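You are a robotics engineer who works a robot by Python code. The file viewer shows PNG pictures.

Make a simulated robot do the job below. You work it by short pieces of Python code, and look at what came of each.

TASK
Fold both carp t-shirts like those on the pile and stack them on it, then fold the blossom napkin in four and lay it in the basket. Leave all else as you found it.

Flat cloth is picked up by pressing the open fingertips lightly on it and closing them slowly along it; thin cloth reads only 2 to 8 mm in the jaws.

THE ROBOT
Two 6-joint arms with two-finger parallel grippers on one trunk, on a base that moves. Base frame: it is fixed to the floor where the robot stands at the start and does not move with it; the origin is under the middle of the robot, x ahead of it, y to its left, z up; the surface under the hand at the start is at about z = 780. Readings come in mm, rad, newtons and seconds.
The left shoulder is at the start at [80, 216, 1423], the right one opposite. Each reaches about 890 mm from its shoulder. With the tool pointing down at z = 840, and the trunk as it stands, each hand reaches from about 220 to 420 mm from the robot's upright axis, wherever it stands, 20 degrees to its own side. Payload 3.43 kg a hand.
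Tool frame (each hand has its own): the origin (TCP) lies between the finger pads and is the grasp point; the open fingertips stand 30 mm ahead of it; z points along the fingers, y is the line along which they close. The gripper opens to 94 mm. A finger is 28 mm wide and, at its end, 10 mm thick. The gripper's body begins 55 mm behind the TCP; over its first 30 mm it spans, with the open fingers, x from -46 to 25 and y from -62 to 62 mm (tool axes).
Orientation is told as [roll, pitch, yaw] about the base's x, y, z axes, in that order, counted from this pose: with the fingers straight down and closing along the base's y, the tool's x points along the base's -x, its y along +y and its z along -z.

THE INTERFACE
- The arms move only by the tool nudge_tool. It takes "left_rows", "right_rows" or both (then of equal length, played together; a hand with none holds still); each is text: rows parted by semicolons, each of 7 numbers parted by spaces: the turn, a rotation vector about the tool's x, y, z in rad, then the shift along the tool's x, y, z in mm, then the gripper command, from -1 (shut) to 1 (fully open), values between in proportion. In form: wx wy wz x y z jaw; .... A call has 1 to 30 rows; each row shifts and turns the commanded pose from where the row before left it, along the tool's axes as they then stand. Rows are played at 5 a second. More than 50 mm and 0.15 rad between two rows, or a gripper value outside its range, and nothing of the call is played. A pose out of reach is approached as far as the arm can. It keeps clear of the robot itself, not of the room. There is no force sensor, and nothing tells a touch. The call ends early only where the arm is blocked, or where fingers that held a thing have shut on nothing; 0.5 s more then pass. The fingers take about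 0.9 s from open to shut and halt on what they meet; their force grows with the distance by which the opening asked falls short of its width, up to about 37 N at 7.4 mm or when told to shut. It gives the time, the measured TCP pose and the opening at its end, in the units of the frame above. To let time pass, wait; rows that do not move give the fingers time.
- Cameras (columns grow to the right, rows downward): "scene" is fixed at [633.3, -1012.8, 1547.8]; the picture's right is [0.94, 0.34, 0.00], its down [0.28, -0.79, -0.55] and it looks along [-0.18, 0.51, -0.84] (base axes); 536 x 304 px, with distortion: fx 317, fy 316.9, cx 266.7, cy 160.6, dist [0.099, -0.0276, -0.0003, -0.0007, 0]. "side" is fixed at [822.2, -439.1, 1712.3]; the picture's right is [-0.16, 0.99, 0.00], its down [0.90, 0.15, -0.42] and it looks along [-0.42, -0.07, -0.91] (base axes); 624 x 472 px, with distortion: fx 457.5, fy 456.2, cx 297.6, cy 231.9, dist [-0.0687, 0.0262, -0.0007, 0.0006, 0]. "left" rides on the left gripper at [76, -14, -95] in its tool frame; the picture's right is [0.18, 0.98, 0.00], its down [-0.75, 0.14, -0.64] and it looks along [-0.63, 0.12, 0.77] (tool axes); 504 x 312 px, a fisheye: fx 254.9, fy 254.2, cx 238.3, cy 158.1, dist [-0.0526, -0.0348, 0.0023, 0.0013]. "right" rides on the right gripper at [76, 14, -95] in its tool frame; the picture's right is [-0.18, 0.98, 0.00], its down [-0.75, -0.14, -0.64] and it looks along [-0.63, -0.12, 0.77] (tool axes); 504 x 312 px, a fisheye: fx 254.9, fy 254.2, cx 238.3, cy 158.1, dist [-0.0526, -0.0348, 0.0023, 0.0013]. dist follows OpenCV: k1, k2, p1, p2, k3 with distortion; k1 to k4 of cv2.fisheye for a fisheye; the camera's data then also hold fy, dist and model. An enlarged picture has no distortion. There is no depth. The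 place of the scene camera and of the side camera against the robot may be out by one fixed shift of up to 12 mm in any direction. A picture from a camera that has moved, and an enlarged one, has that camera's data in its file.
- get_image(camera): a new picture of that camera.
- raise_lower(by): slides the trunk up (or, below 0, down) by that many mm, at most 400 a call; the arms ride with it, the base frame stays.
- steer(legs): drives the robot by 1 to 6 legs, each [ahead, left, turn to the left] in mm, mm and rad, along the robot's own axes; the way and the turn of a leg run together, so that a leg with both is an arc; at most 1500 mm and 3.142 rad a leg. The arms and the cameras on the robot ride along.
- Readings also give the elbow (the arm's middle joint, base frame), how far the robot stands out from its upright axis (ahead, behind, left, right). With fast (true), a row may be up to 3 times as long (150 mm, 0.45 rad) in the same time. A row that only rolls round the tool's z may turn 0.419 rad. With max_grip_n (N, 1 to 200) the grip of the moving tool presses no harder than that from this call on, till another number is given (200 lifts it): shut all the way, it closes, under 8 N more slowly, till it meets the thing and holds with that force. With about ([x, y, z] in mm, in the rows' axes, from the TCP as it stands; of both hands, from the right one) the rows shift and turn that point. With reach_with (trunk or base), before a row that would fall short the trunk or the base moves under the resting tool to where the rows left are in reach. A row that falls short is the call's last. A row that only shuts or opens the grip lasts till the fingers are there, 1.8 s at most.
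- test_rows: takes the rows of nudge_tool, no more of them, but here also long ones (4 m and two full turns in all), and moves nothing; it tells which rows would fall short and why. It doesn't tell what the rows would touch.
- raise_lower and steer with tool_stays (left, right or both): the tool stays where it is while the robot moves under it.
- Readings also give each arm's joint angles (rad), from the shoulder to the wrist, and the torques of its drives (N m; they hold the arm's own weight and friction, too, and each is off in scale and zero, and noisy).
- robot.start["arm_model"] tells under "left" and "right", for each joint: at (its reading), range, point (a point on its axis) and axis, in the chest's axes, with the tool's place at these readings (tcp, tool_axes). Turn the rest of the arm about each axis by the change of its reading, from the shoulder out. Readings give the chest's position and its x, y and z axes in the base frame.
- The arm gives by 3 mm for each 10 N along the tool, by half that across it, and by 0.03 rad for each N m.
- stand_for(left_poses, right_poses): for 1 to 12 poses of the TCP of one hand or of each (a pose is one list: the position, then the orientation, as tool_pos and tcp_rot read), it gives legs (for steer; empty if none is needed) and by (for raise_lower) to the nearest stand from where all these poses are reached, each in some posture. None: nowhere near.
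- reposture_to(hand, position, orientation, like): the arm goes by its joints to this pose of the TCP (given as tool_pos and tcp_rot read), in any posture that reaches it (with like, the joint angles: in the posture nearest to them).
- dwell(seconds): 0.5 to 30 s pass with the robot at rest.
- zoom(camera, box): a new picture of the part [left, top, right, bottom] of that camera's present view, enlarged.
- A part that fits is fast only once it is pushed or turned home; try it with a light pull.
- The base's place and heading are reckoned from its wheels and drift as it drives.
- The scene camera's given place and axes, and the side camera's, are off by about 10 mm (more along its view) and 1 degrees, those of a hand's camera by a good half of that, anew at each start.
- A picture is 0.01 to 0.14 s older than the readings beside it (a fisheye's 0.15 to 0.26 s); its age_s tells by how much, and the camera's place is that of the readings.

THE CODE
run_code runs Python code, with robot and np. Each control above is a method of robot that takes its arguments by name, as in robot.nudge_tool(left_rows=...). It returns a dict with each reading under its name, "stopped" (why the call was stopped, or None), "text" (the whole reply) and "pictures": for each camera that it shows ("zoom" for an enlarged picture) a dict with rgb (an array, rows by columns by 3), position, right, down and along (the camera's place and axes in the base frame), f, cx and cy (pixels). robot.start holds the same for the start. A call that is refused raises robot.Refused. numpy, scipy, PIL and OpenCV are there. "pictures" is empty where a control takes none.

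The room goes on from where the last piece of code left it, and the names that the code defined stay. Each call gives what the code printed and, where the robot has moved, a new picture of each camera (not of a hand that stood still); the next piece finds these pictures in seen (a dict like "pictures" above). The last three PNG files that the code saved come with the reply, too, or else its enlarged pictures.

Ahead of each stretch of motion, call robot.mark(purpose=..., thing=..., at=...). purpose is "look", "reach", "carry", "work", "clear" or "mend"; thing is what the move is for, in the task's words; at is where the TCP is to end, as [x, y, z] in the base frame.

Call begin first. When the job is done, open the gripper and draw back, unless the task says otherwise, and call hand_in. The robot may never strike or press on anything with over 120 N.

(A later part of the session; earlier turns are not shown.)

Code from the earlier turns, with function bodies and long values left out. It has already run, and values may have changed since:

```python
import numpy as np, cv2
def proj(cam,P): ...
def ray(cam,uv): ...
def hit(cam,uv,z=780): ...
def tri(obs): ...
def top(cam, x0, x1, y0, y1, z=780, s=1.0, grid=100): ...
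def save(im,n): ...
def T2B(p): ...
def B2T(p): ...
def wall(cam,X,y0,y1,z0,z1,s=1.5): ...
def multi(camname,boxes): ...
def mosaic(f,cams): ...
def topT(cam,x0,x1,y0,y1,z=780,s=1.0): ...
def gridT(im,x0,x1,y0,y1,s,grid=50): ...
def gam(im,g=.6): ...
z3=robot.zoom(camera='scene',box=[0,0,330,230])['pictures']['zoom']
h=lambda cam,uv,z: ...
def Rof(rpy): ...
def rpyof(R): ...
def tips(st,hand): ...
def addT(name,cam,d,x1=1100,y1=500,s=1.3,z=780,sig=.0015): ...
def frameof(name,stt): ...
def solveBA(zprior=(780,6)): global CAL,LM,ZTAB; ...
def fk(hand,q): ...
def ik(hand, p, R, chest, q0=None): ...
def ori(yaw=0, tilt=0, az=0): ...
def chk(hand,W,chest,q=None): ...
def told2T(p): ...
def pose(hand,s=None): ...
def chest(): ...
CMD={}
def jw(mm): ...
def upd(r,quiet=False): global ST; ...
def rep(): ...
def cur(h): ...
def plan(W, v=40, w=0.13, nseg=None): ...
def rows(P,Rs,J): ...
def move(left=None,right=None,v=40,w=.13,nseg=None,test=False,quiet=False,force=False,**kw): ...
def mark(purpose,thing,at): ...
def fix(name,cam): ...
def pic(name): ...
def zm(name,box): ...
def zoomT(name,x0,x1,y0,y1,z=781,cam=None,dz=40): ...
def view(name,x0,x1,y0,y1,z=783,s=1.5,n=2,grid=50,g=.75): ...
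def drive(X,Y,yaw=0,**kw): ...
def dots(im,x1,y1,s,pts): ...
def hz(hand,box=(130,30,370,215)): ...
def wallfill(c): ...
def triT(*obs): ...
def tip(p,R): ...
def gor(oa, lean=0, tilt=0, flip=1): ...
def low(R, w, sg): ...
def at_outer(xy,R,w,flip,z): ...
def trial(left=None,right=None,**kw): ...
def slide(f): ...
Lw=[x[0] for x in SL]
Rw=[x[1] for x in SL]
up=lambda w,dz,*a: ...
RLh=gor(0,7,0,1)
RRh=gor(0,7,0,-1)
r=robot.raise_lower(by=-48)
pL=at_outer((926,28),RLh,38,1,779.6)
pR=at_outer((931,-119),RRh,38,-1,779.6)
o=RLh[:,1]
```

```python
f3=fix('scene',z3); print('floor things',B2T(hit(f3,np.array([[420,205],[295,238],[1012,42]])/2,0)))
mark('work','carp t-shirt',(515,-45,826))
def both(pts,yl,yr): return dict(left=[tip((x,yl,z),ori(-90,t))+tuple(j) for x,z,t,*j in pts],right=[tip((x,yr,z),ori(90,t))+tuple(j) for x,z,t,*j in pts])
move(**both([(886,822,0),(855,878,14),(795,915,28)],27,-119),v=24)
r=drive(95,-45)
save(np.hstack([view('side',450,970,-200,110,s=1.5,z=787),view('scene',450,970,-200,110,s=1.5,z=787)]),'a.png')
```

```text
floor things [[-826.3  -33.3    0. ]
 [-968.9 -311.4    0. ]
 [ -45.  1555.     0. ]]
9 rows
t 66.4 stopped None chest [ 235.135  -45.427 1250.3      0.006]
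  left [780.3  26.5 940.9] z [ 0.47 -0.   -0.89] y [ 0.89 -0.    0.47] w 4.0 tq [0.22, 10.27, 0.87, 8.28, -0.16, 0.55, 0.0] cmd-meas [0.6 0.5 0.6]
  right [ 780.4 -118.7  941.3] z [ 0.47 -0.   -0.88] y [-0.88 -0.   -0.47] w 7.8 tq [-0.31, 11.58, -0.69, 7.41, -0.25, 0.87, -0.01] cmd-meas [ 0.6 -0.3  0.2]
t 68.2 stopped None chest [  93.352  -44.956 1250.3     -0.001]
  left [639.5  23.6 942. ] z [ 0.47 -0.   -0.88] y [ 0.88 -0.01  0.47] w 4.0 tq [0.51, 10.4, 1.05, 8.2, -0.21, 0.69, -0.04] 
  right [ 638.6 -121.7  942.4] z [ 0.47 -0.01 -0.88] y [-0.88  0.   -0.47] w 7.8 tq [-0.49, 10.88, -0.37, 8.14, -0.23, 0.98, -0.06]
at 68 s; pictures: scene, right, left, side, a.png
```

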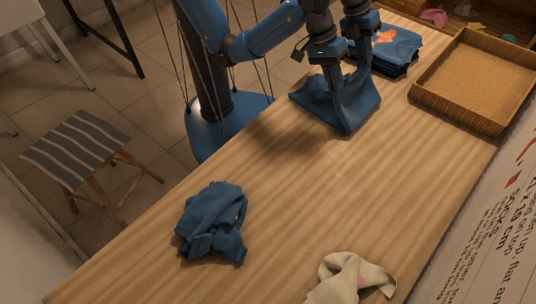

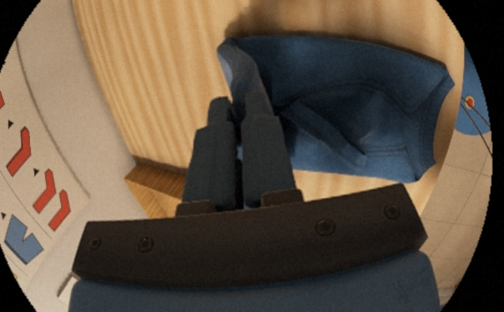

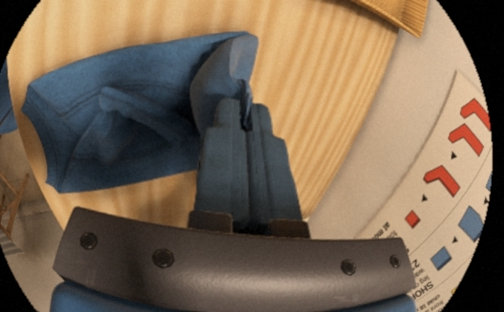

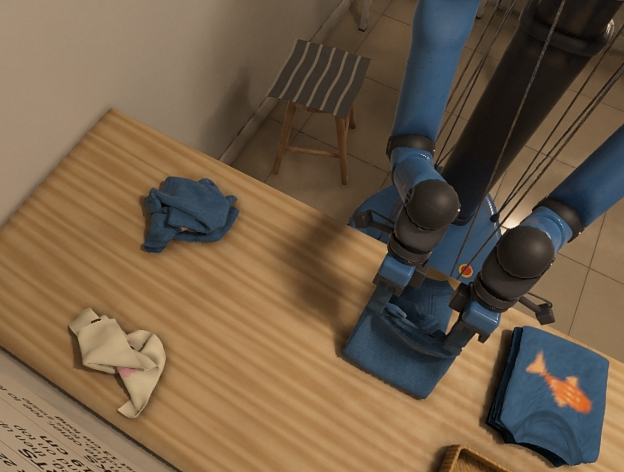

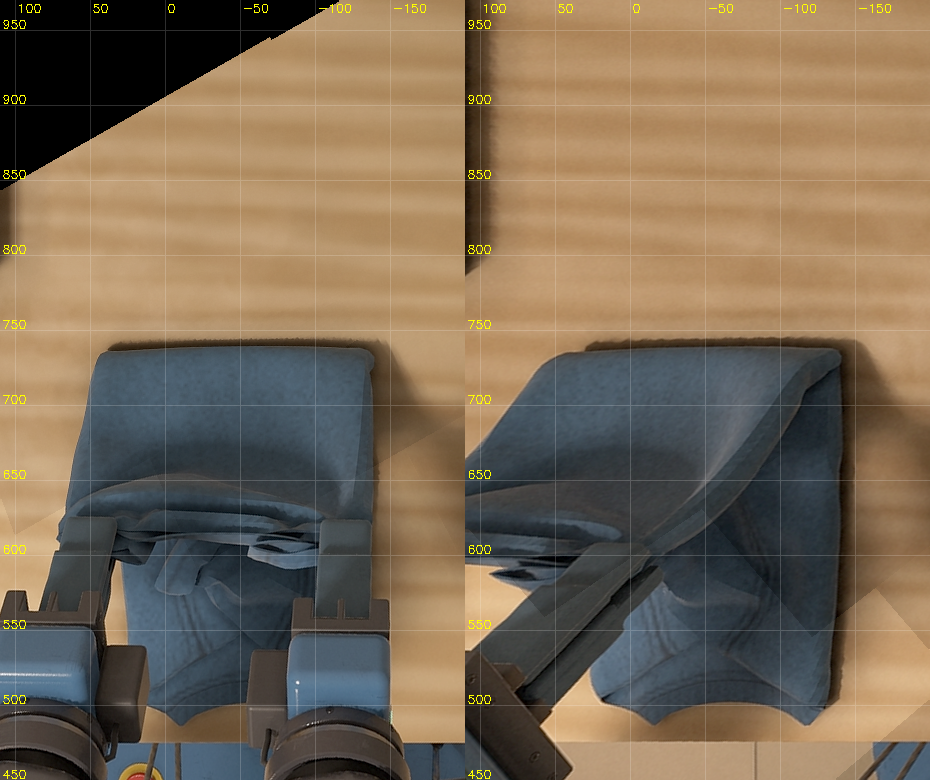

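```python
save(np.hstack([view(n,460,620,-160,60,s=2.2,n=1,grid=20,z=784) for n in('side','left','right')]),'a.png')
```

```text
at 68 s; pictures: a.png
```

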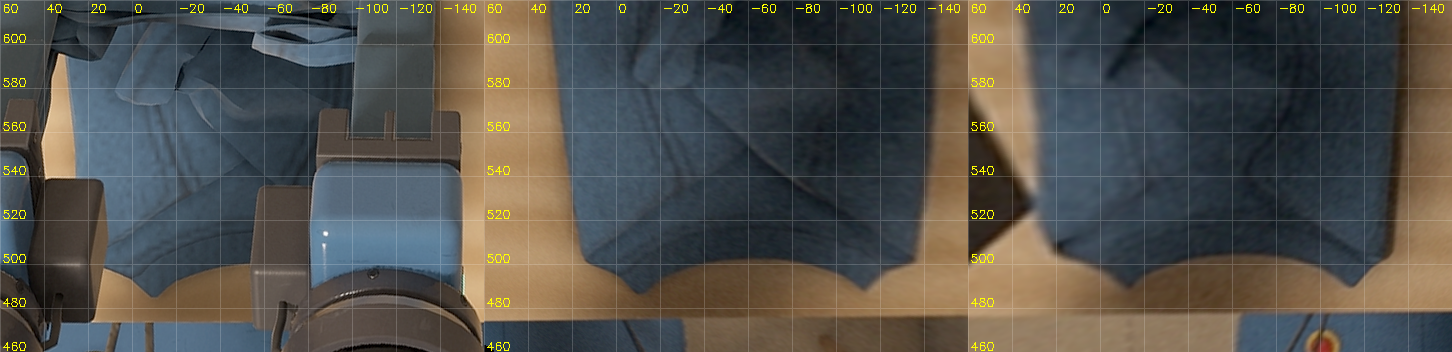

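```python
OFF=np.array([-4.,-1,0])
move(**both([(595,878,38),(550,830,44),(534,803,46)],23,-123),v=22)
save(np.hstack([view('side',450,780,-170,80,s=2.2,z=795,n=1,grid=20),view('scene',450,780,-170,80,s=2.2,z=795,n=1,grid=20)]),'a.png')
```

```text
10 rows
t 70.9 stopped None chest [  93.12   -42.838 1250.3     -0.001]
  left [513.6  23.7 823.4] z [ 0.72 -0.   -0.69] y [0.69 0.   0.72] w 4.0 tq [1.17, 3.76, 0.83, 9.95, -0.4, 0.65, -0.09] cmd-meas [-1.2 -0.7  0.4]
  right [ 513.3 -123.3  823.3] z [ 0.72  0.   -0.69] y [-0.69  0.   -0.72] w 5.3 tq [0.23, 3.13, -0.61, 9.7, -0.42, 0.93, -0.13] cmd-meas [-0.9  0.3  0.5]
at 71 s; pictures: scene, right, left, side, a.png
```

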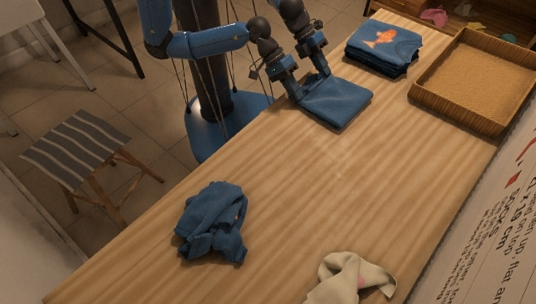

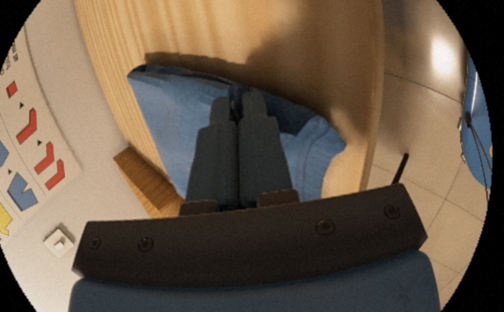

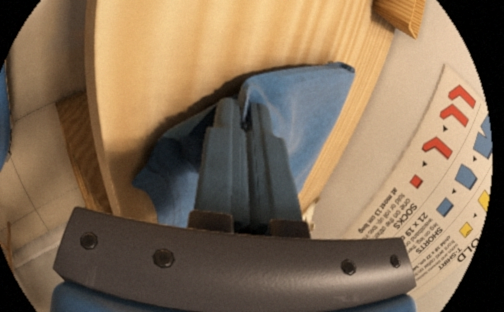

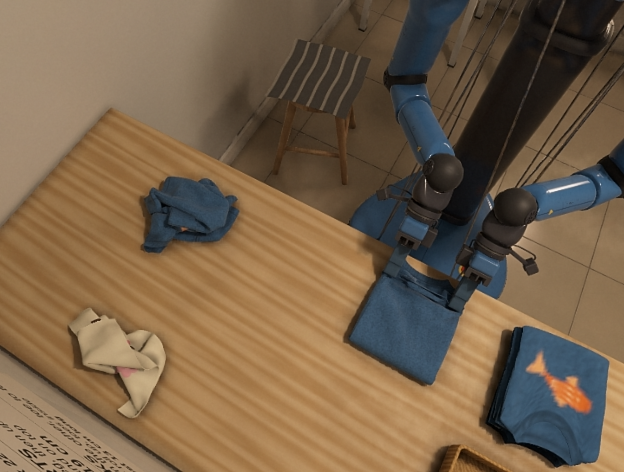

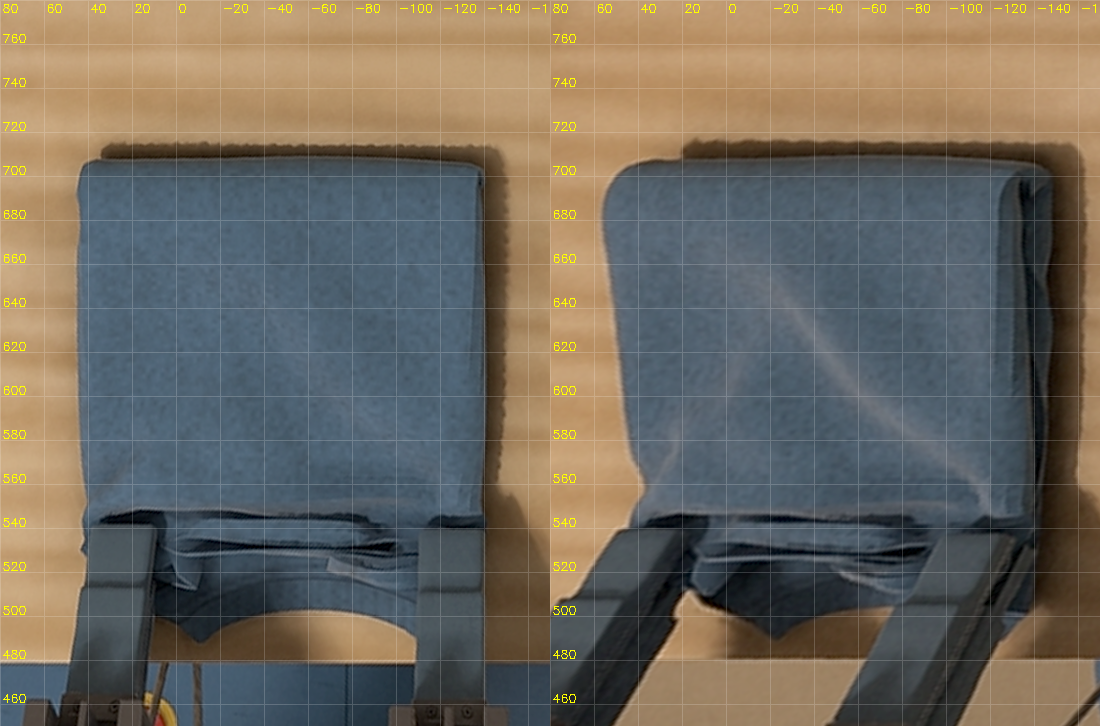

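```python
mark('clear','carp t-shirt',(520,-50,890))
move(**both([(528,801,46),(526,805,46,16),(496,814,44,20),(500,850,36,30)],23,-123),nseg=[2,3,3,2])
save(np.hstack([view('side',450,780,-170,80,s=2.2,z=795,n=1,grid=20),view('scene',450,780,-170,80,s=2.2,z=795,n=1,grid=20)]),'a.png')
z=zoomT('scene',470,730,-150,60); save(cv2.resize(gam(z['rgb']),None,fx=2,fy=2,interpolation=cv2.INTER_CUBIC),'b.png')
```

```text
10 rows
t 73.6 stopped None chest [  93.94   -42.749 1250.2     -0.001]
  left [484.1  23.1 873.9] z [ 0.59 -0.   -0.81] y [ 0.81 -0.    0.59] w 30.4 tq [0.84, 3.96, 1.06, 8.49, -0.4, 0.52, -0.02] cmd-meas [-1.7 -0.1  0.4]
  right [ 483.3 -123.6  873.1] z [ 0.59  0.   -0.81] y [-0.81 -0.   -0.59] w 29.4 tq [-0.81, 3.74, -0.56, 8.44, -0.42, 1.12, 0.0] cmd-meas [-0.9  0.6  1.2]
at 74 s; pictures: scene, right, left, side, a.png, b.png
```

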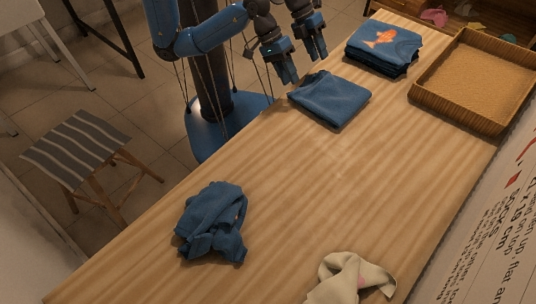

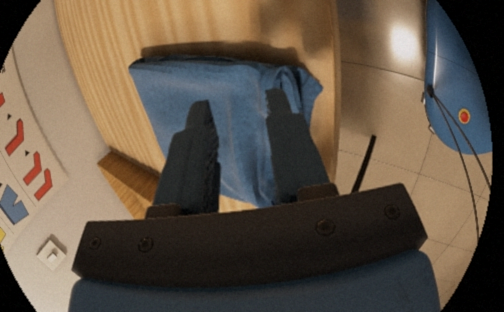

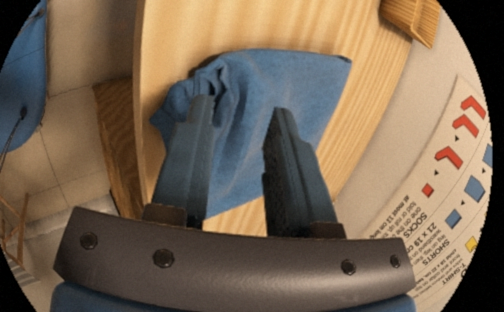

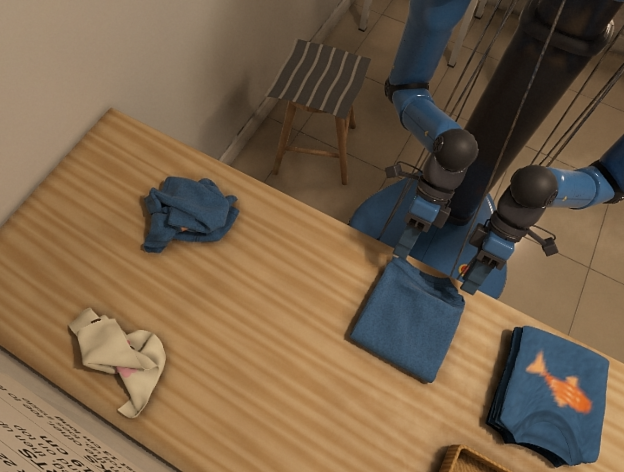

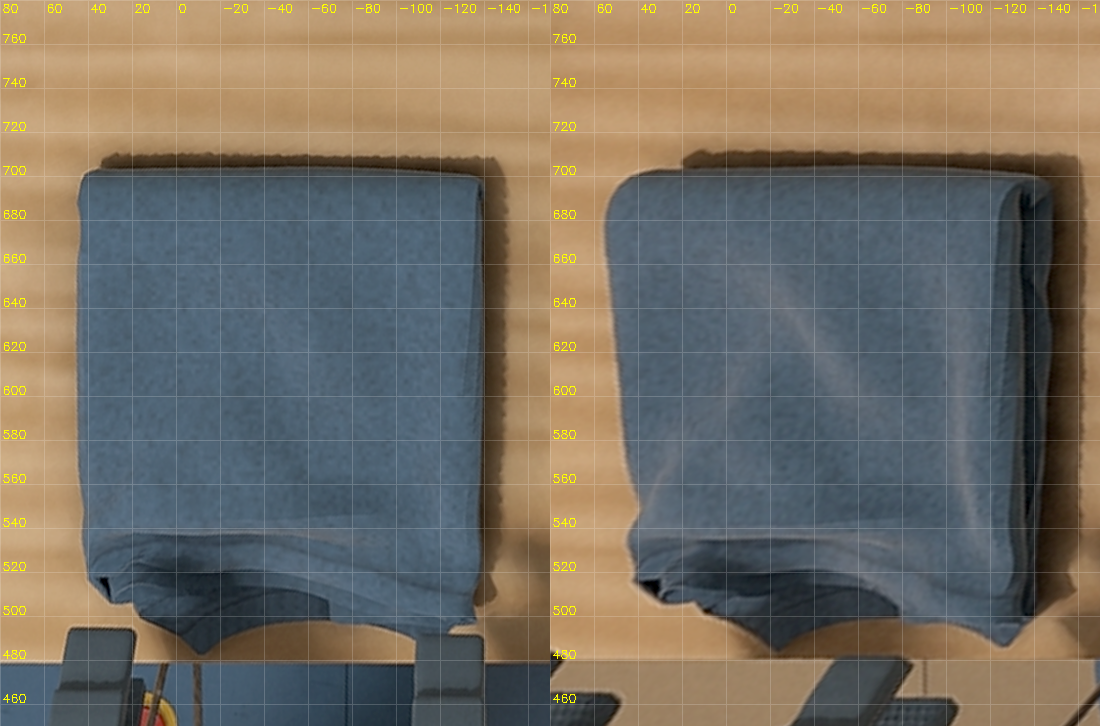

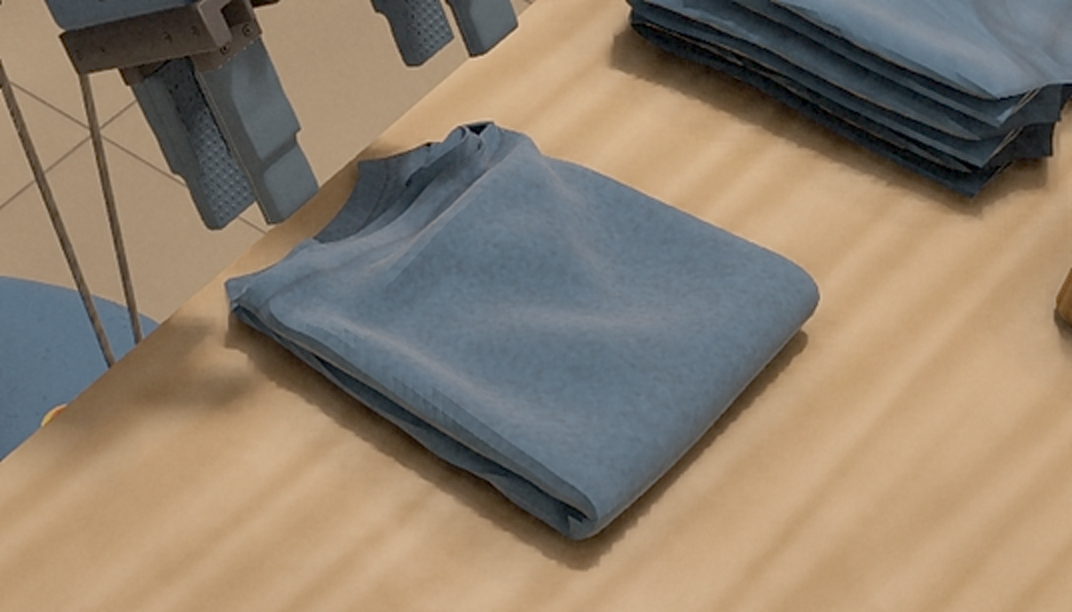

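```python
RLf=gor(0,9,0,1); RRf=gor(0,9,0,-1)
pL=at_outer((708,22),RLf,48,1,780.6); pR=at_outer((706,-114),RRf,48,-1,780.6); print(pL,pR)
Lw=[((600,22,880),ori(-90,15),44),(pL+[4,0,38],ori(-90,-5),48),(pL+[1,0,10],RLf),(pL,RLf)]
Rw=[((600,-116,880),ori(90,15),44),(pR+[4,0,38],ori(90,-5),48),(pR+[1,0,10],RRf),(pR,RRf)]
mark('reach','carp t-shirt',pL)
move(left=Lw,right=Rw,v=[38,32,15,5])
save(np.hstack([hz('left',(130,30,350,200)),hz('right',(130,30,350,200))]),'a.png')
```

```text
[688.989  22.    815.237] [ 686.989 -114.     815.237]
TEST 13 rows: right hand would fall short: row 6, 8 (row 6: joint 5 at its end (1 is at the shoulder); short by 29.0 mm and 0.087 rad; another posture of the arm reaches the last pose; with reach_with the robot looks for a place from which the rows are in reach)
Traceback (most recent call last):
  File "code36", line 7, in <module>
    move(left=Lw,right=Rw,v=[38,32,15,5])
    ~~~~^^^^^^^^^^^^^^^^^^^^^^^^^^^^^^^^^
  File "code10", line 59, in move
    raise RuntimeError('not in reach')
RuntimeError: not in reach
at 74 s; pictures: scene, side
```

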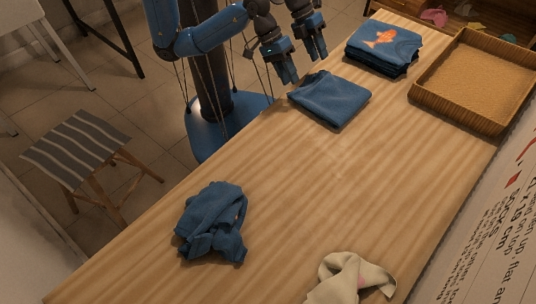

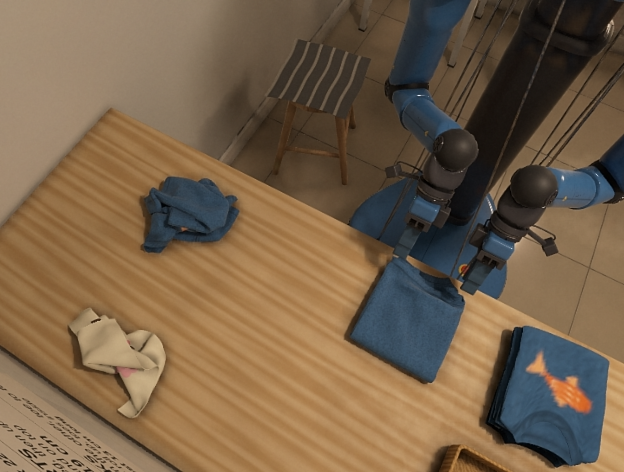

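```python
r=robot.raise_lower(by=60); CMD.clear(); upd(r,True)
Lw=[((610,22,900),ori(-90,16),44),(pL+[4,0,38],ori(-90,-5),48),(pL+[1,0,10],RLf),(pL,RLf)]
Rw=[((610,-116,900),ori(90,16),44),(pR+[4,0,38],ori(90,-5),48),(pR+[1,0,10],RRf),(pR,RRf)]
move(left=Lw,right=Rw,v=[38,32,15,5])
save(np.hstack([hz('left',(130,30,350,200)),hz('right',(130,30,350,200))]),'a.png')
```

```text
12 rows
t 77.4 stopped None chest [  92.898  -42.813 1310.      -0.001]
  left [689.1  21.3 816.4] z [-0.15  0.   -0.99] y [ 0.99 -0.01 -0.15] w 48.4 tq [0.68, 13.83, 0.84, 8.43, -0.02, -0.05, 0.02] cmd-meas [-0.1  0.7 -1.2]
  right [ 686.9 -113.3  816.4] z [-0.16 -0.   -0.99] y [-0.99 -0.    0.16] w 46.5 tq [-0.21, 14.56, -0.67, 7.82, -0.13, -0.12, -0.06] cmd-meas [ 0.1 -0.7 -1.2]
at 78 s; pictures: scene, right, left, side, a.png
```

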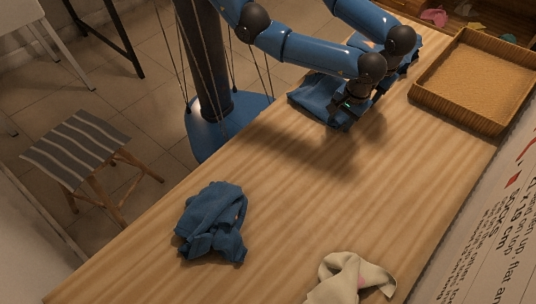

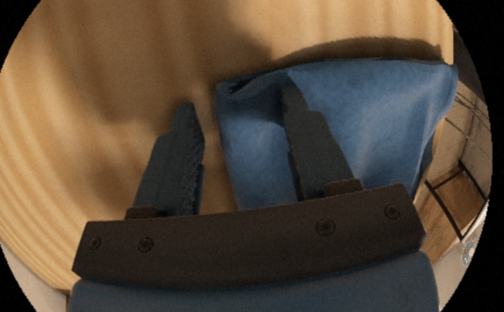

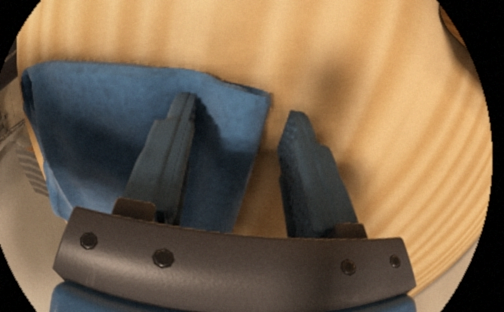

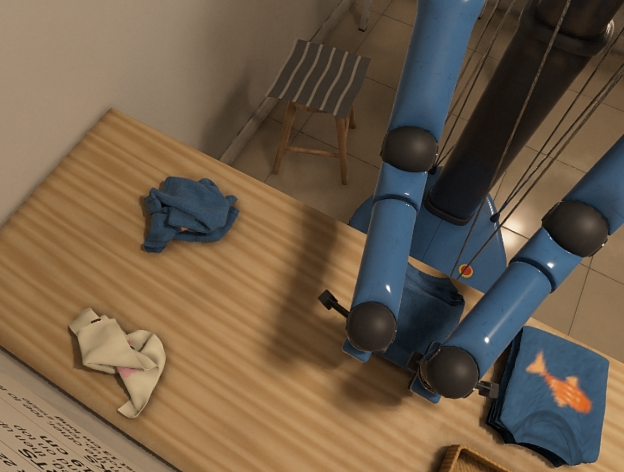

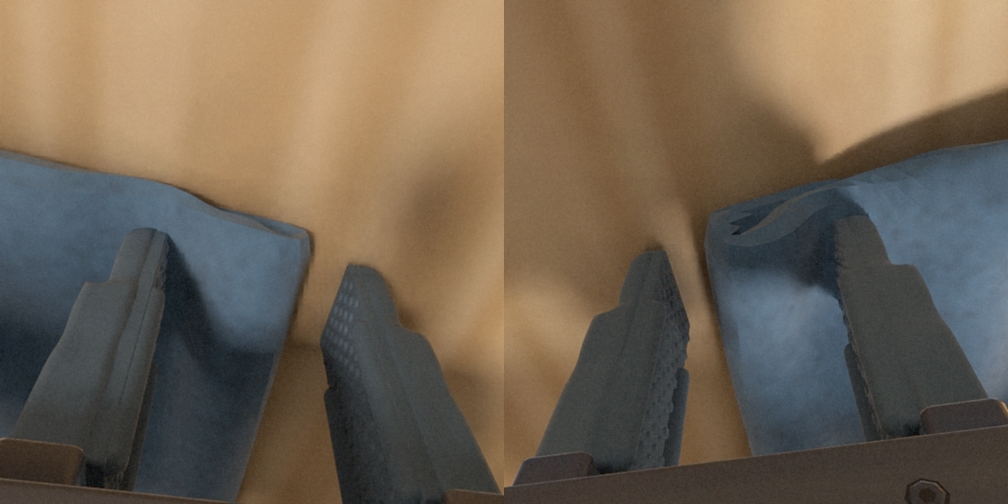

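```python
o=RLf[:,1]
move(left=[(pL-17*o-[0,0,.7],None,12),(None,None,0)],right=[(pR-17*o-[0,0,.7],None,12),(None,None,0)],nseg=[5,1])
save(np.hstack([hz('left',(150,30,330,180)),hz('right',(150,30,330,180))]),'a.png')
```

```text
6 rows
t 79.6 stopped None chest [  92.488  -42.857 1310.      -0.001]
  left [672.5  21.6 819.3] z [-0.15  0.   -0.99] y [ 0.99 -0.   -0.15] w 8.4 tq [1.09, 12.38, 0.96, 7.57, 0.09, 0.22, -0.04] cmd-meas [-0.3  0.4 -2.1]
  right [ 670.  -113.1  818.7] z [-0.16  0.   -0.99] y [-0.99 -0.    0.16] w 8.1 tq [0.08, 13.29, -0.64, 7.96, -0.22, -0.14, -0.05] cmd-meas [ 0.2 -0.9 -1.5]
at 80 s; pictures: scene, right, left, side, a.png
```

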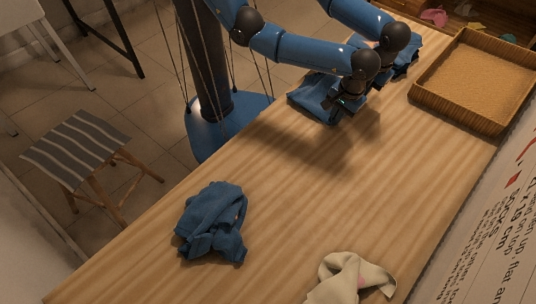

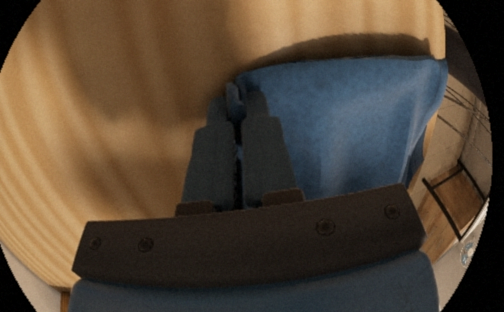

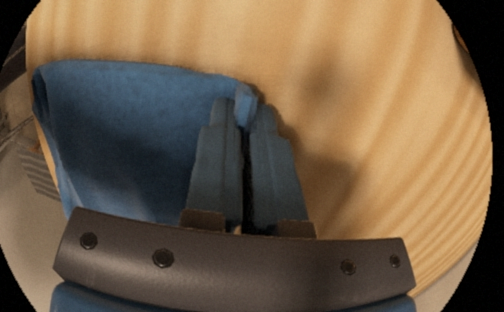

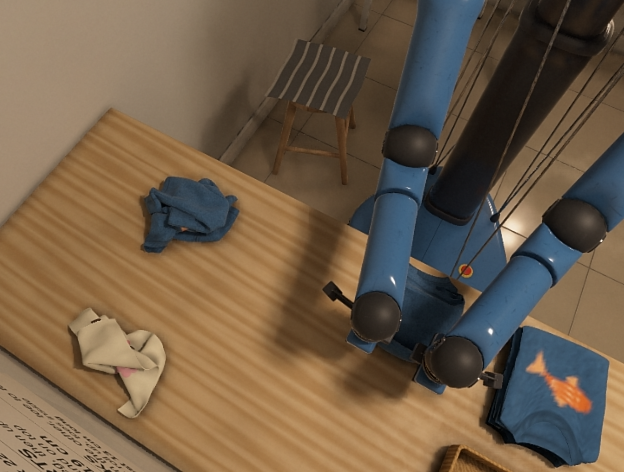

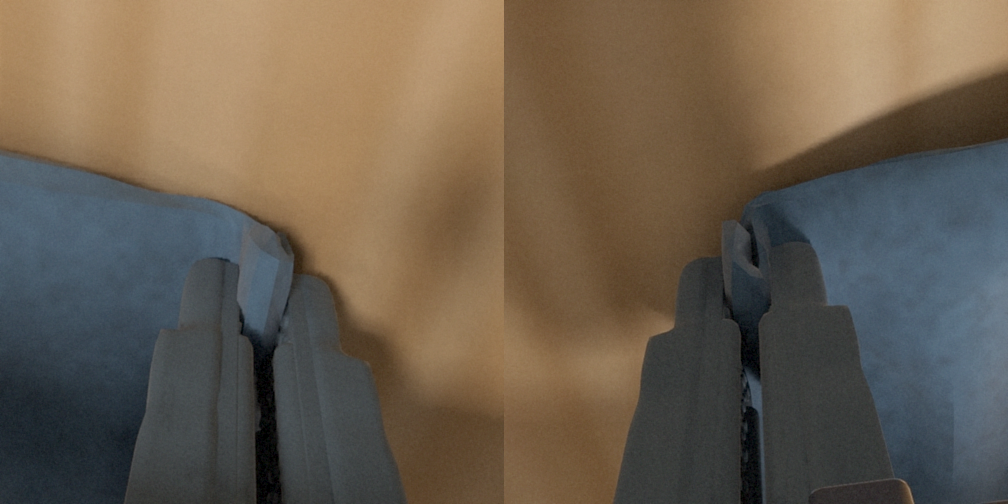

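```python
mark('carry','carp t-shirt',(540,247,860))
move(**both([(668,830,-2),(675,930,12),(720,1055,30)],21.5,-113.5),v=[16,30,30])
z=zoomT('scene',600,800,-150,60,z=850,dz=230); save(cv2.resize(gam(z['rgb']),None,fx=2,fy=2,interpolation=cv2.INTER_CUBIC),'b.png')
```

```text
12 rows
t 82.4 stopped None chest [  93.718  -42.725 1309.9     -0.001]
  left [ 704.9   21.  1081.1] z [ 0.5   0.   -0.86] y [ 0.86 -0.    0.5 ] w 7.8 tq [0.85, 12.98, 0.87, 7.08, -0.18, 0.71, -0.02] cmd-meas [ 0.1  0.5 -0.1]
  right [ 706.2 -113.4 1081. ] z [ 0.5   0.   -0.87] y [-0.87 -0.   -0.5 ] w 7.8 tq [-0.15, 14.07, -0.78, 7.22, -0.26, 1.18, -0.01] cmd-meas [-1.2 -0.1 -0. ]
at 84 s; pictures: scene, right, left, side, b.png
```

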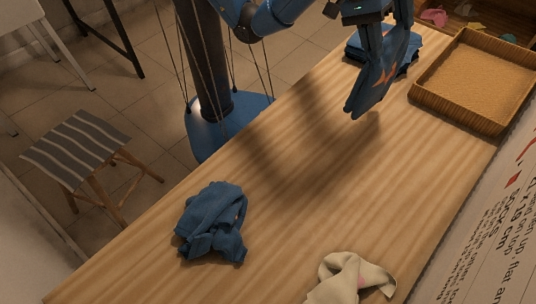

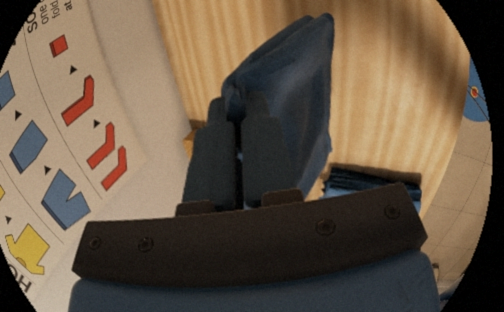

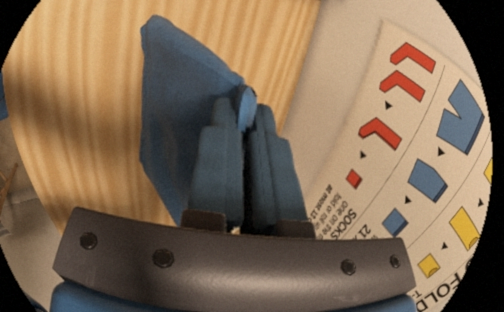

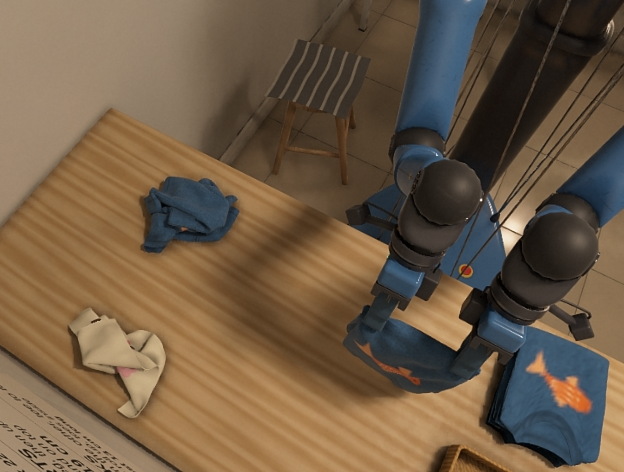

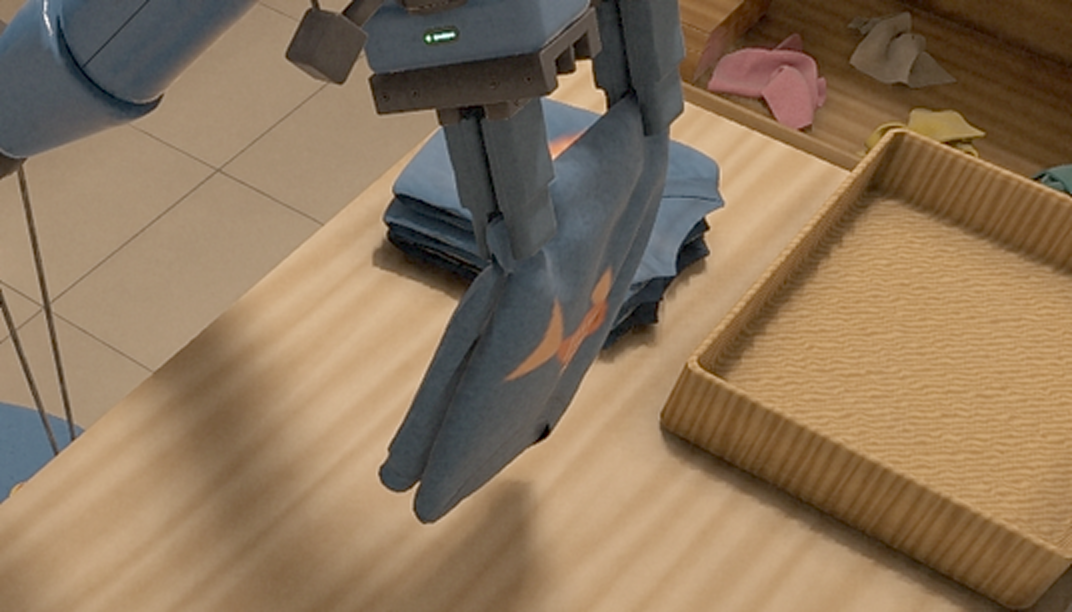

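```python
zr=zm('right',[230,0,370,110]); zl=zm('left',[110,0,260,120]); zsd=zm('side',[330,290,490,410])
save(np.hstack([gam(zr['rgb']),gam(zl['rgb'])]),'a.png'); save(gam(zsd['rgb']),'b.png')
cr=pic('right')
print(triT((z,(425/2,521/2)),(cr,(307,15))), triT((z,(395/2,490/2)),(cr,(330,14))))
```

```text
(array([ 732.1, -139.5,  863.9]), [1.0, 1.0]) (array([ 705. , -141.8,  874. ]), [2.4, 2.4])
at 84 s; pictures: a.png, b.png
```

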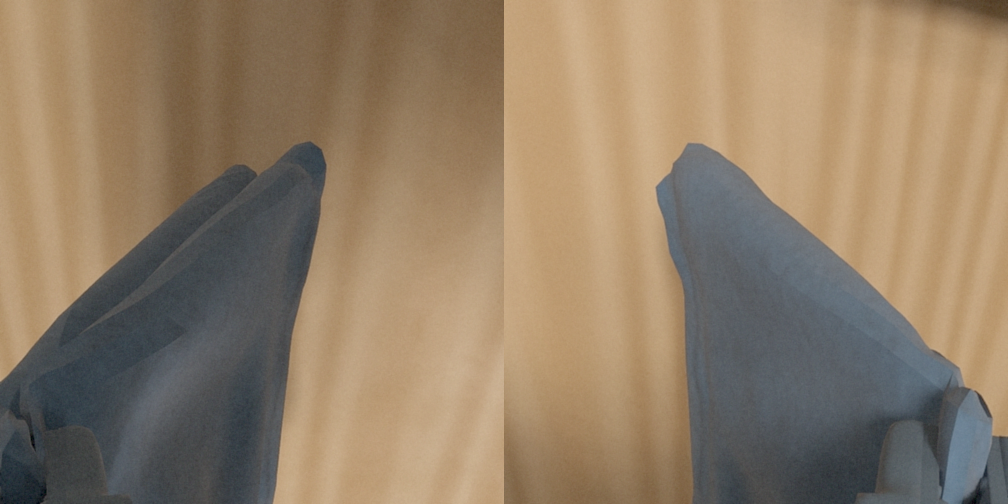

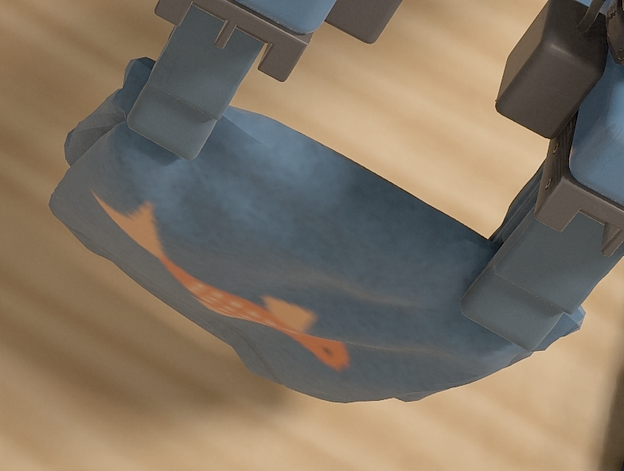

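```python
move(**both([(748,1073,34)],22,-114),v=20,quiet=True)
r=drive(82,203,np.radians(4.8))
save(np.hstack([view(n,470,790,110,400,s=1.6,z=838,n=1) for n in('side','left','right')]),'a.png')
z=zoomT('scene',480,780,130,380,z=800,dz=150); save(cv2.resize(gam(z['rgb']),None,fx=2,fy=2,interpolation=cv2.INTER_CUBIC),'b.png')
```

```text
t 87.4 stopped None chest [  82.307  202.306 1309.9      0.082]
  left [ 713.1  318.7 1098. ] z [ 0.56  0.05 -0.83] y [0.83 0.06 0.56] w 7.8 tq [0.74, 14.05, 0.86, 7.7, -0.21, 0.73, 0.01] 
  right [ 724.4  184.  1097.8] z [ 0.56  0.05 -0.83] y [-0.83 -0.07 -0.56] w 7.8 tq [-0.2, 14.74, -0.55, 7.33, -0.27, 1.27, 0.0]
at 88 s; pictures: scene, right, left, side, a.png, b.png
```

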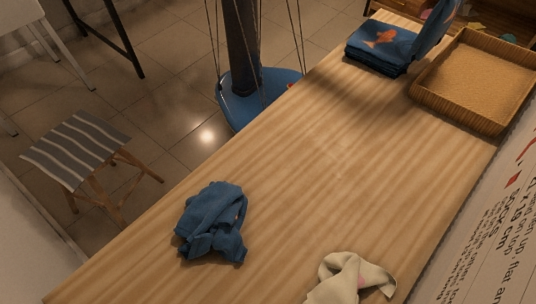

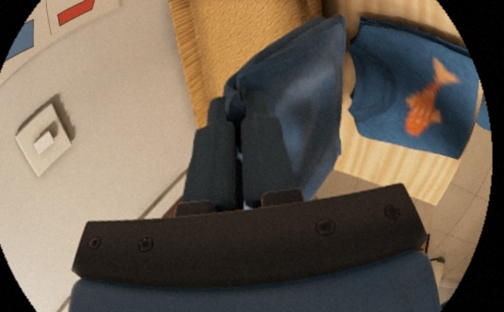

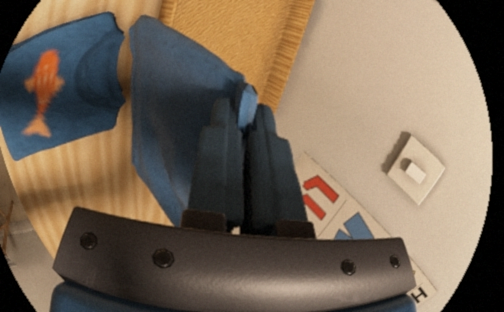

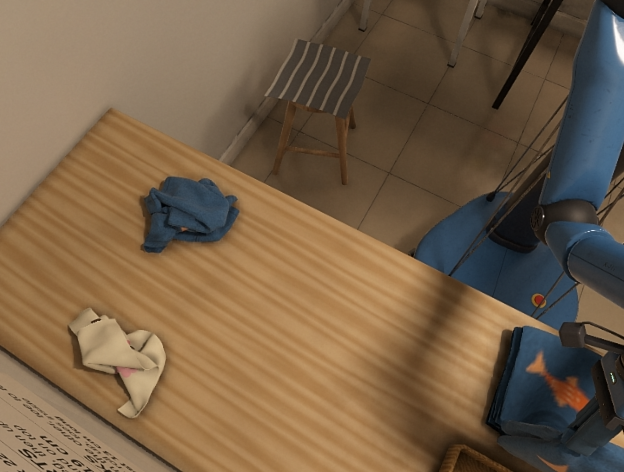

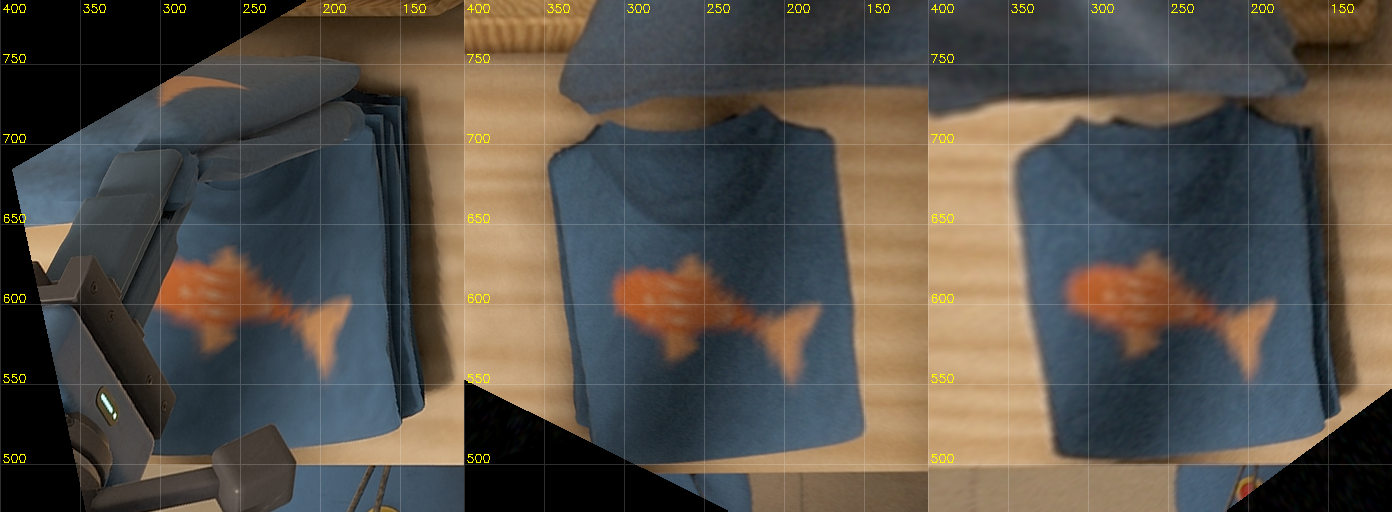

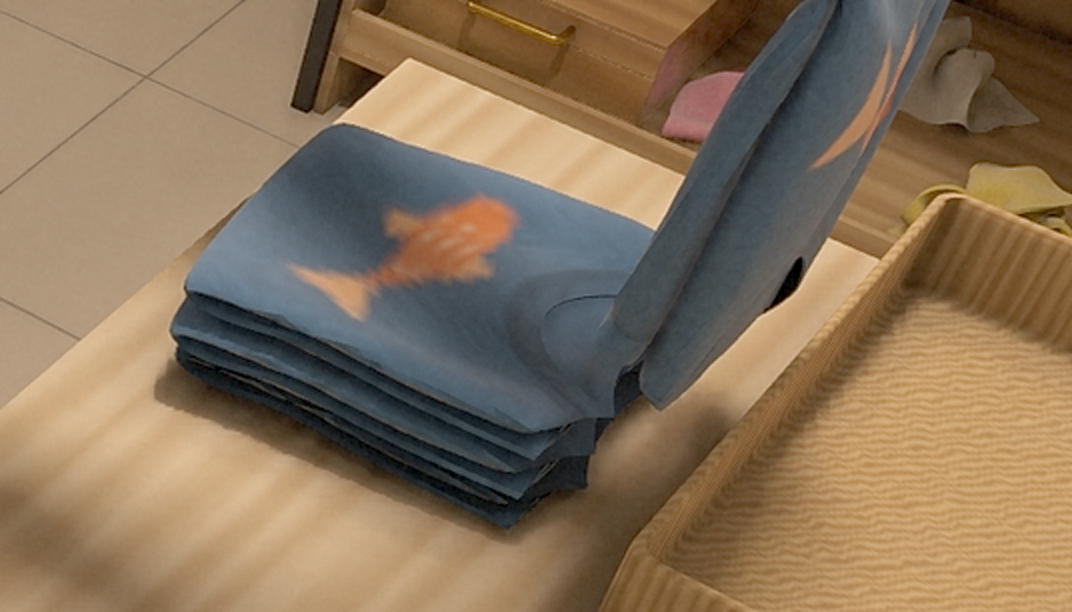

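```python
OFF=np.array([-2.,0,0])
def onaxis(pts,c,yaw,half=68):
    a=np.radians(yaw); u=np.array([np.cos(a),np.sin(a)]); n=np.array([-u[1],u[0]])
    return {h:[tip((*(np.array(c)+s*u+sg*half*n),z),ori(-sg*90+yaw,t,yaw))+tuple(j) for s,z,t,*j in pts] for h,sg in(('left',1),('right',-1))}
PC=(617,247)
W=onaxis([(126,1017,36),(95,1003,42),(22,942,52),(-48,882,62),(-86,857,67)],PC,4.8)
mark('carry','carp t-shirt',W['left'][-1][0])
move(**W,v=[22,18,24,22,14])
save(np.hstack([view(n,470,790,110,400,s=2,z=855,n=1) for n in('side','scene')]),'a.png')
z=zoomT('scene',480,780,130,380,z=800,dz=90); save(cv2.resize(gam(z['rgb']),None,fx=2,fy=2,interpolation=cv2.INTER_CUBIC),'b.png')
```

```text
20 rows
t 92.7 stopped None chest [  83.532  202.808 1310.       0.081]
  left [498.  305.2 868.3] z [ 0.92  0.07 -0.38] y [0.38 0.03 0.92] w 7.4 tq [1.66, 0.71, 1.09, 9.3, -0.6, 0.12, -0.03] cmd-meas [0.1 0.  0.4]
  right [509.4 169.1 869.1] z [ 0.92  0.08 -0.39] y [-0.39 -0.04 -0.92] w 7.4 tq [-0.16, 1.51, -0.74, 9.69, -0.68, 0.72, -0.12] cmd-meas [ 0.1  0.7 -0.4]
at 93 s; pictures: scene, right, left, side, a.png, b.png
```

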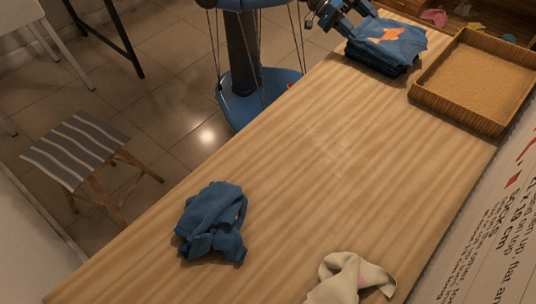

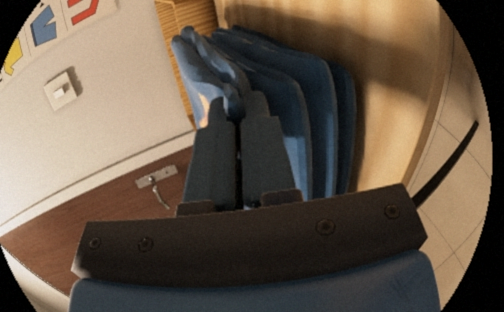

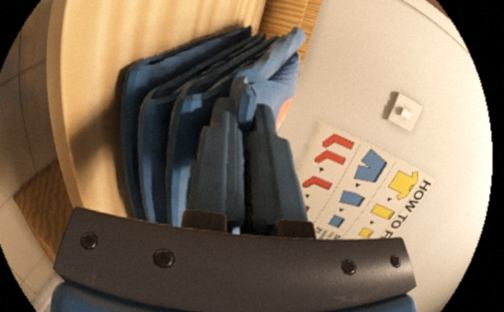

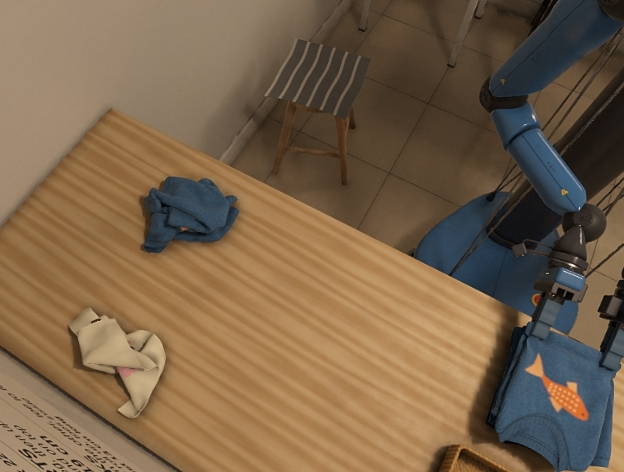

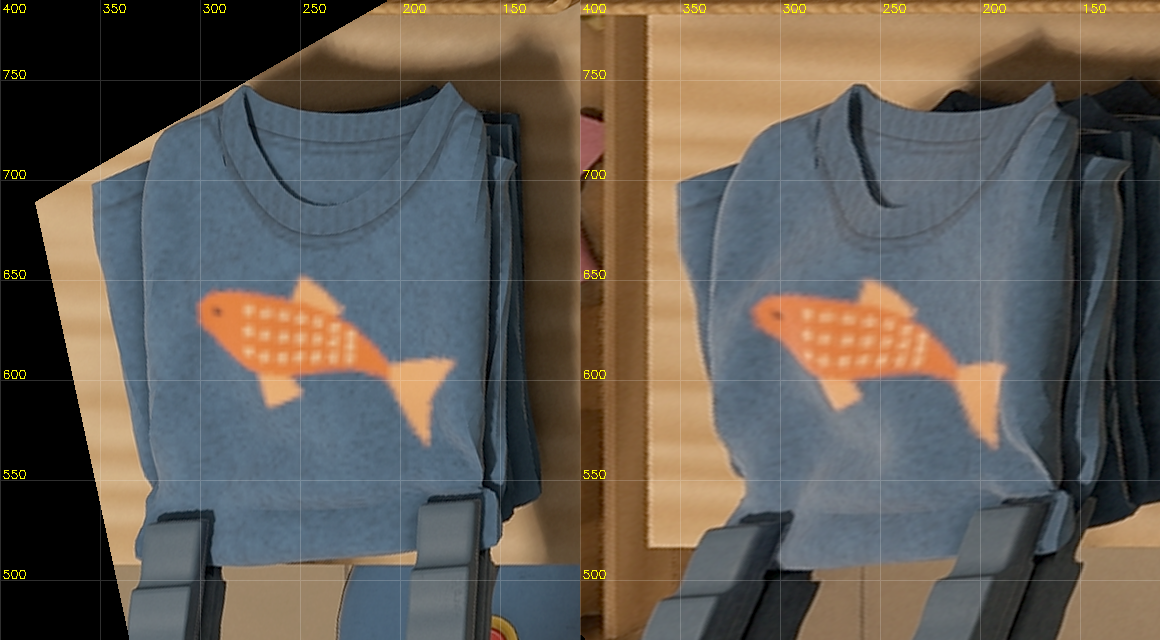

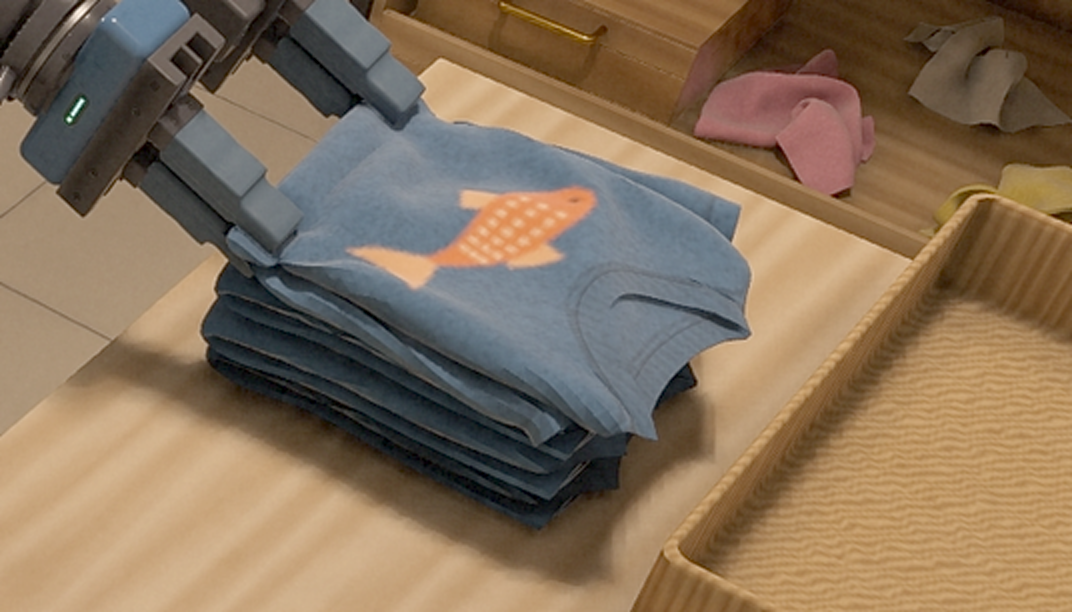

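```python
W=onaxis([(-94,856,67),(-95,860,67,20),(-135,864,66,22),(-150,900,58,30)],PC,4.8)
mark('clear','carp t-shirt',W['left'][-1][0])
move(**W,nseg=[2,3,4,2])
save(np.hstack([view(n,470,790,110,400,s=2,z=850,n=1,grid=20) for n in('side','scene')]),'a.png')
z=zoomT('scene',480,780,130,380,z=800,dz=70); save(cv2.resize(gam(z['rgb']),None,fx=2,fy=2,interpolation=cv2.INTER_CUBIC),'b.png')
save(np.hstack([hz('left',(110,20,330,220)),hz('right',(150,20,370,220))]),'c.png')
```

```text
11 rows
t 96.3 stopped None chest [  83.872  203.04  1309.9      0.081]
  left [436.4 300.5 914.2] z [ 0.85  0.07 -0.53] y [0.52 0.04 0.85] w 29.4 tq [0.73, 0.65, 0.91, 9.59, -0.75, 0.61, -0.06] cmd-meas [ 0.1 -0.4  1.7]
  right [448.2 164.7 915.3] z [ 0.84  0.07 -0.53] y [-0.53 -0.04 -0.85] w 30.4 tq [-0.24, 0.38, -0.5, 9.38, -0.71, 1.04, -0.01] cmd-meas [-0.4 -0.1  0.6]
at 96 s; pictures: scene, right, left, side, a.png, b.png, c.png
```

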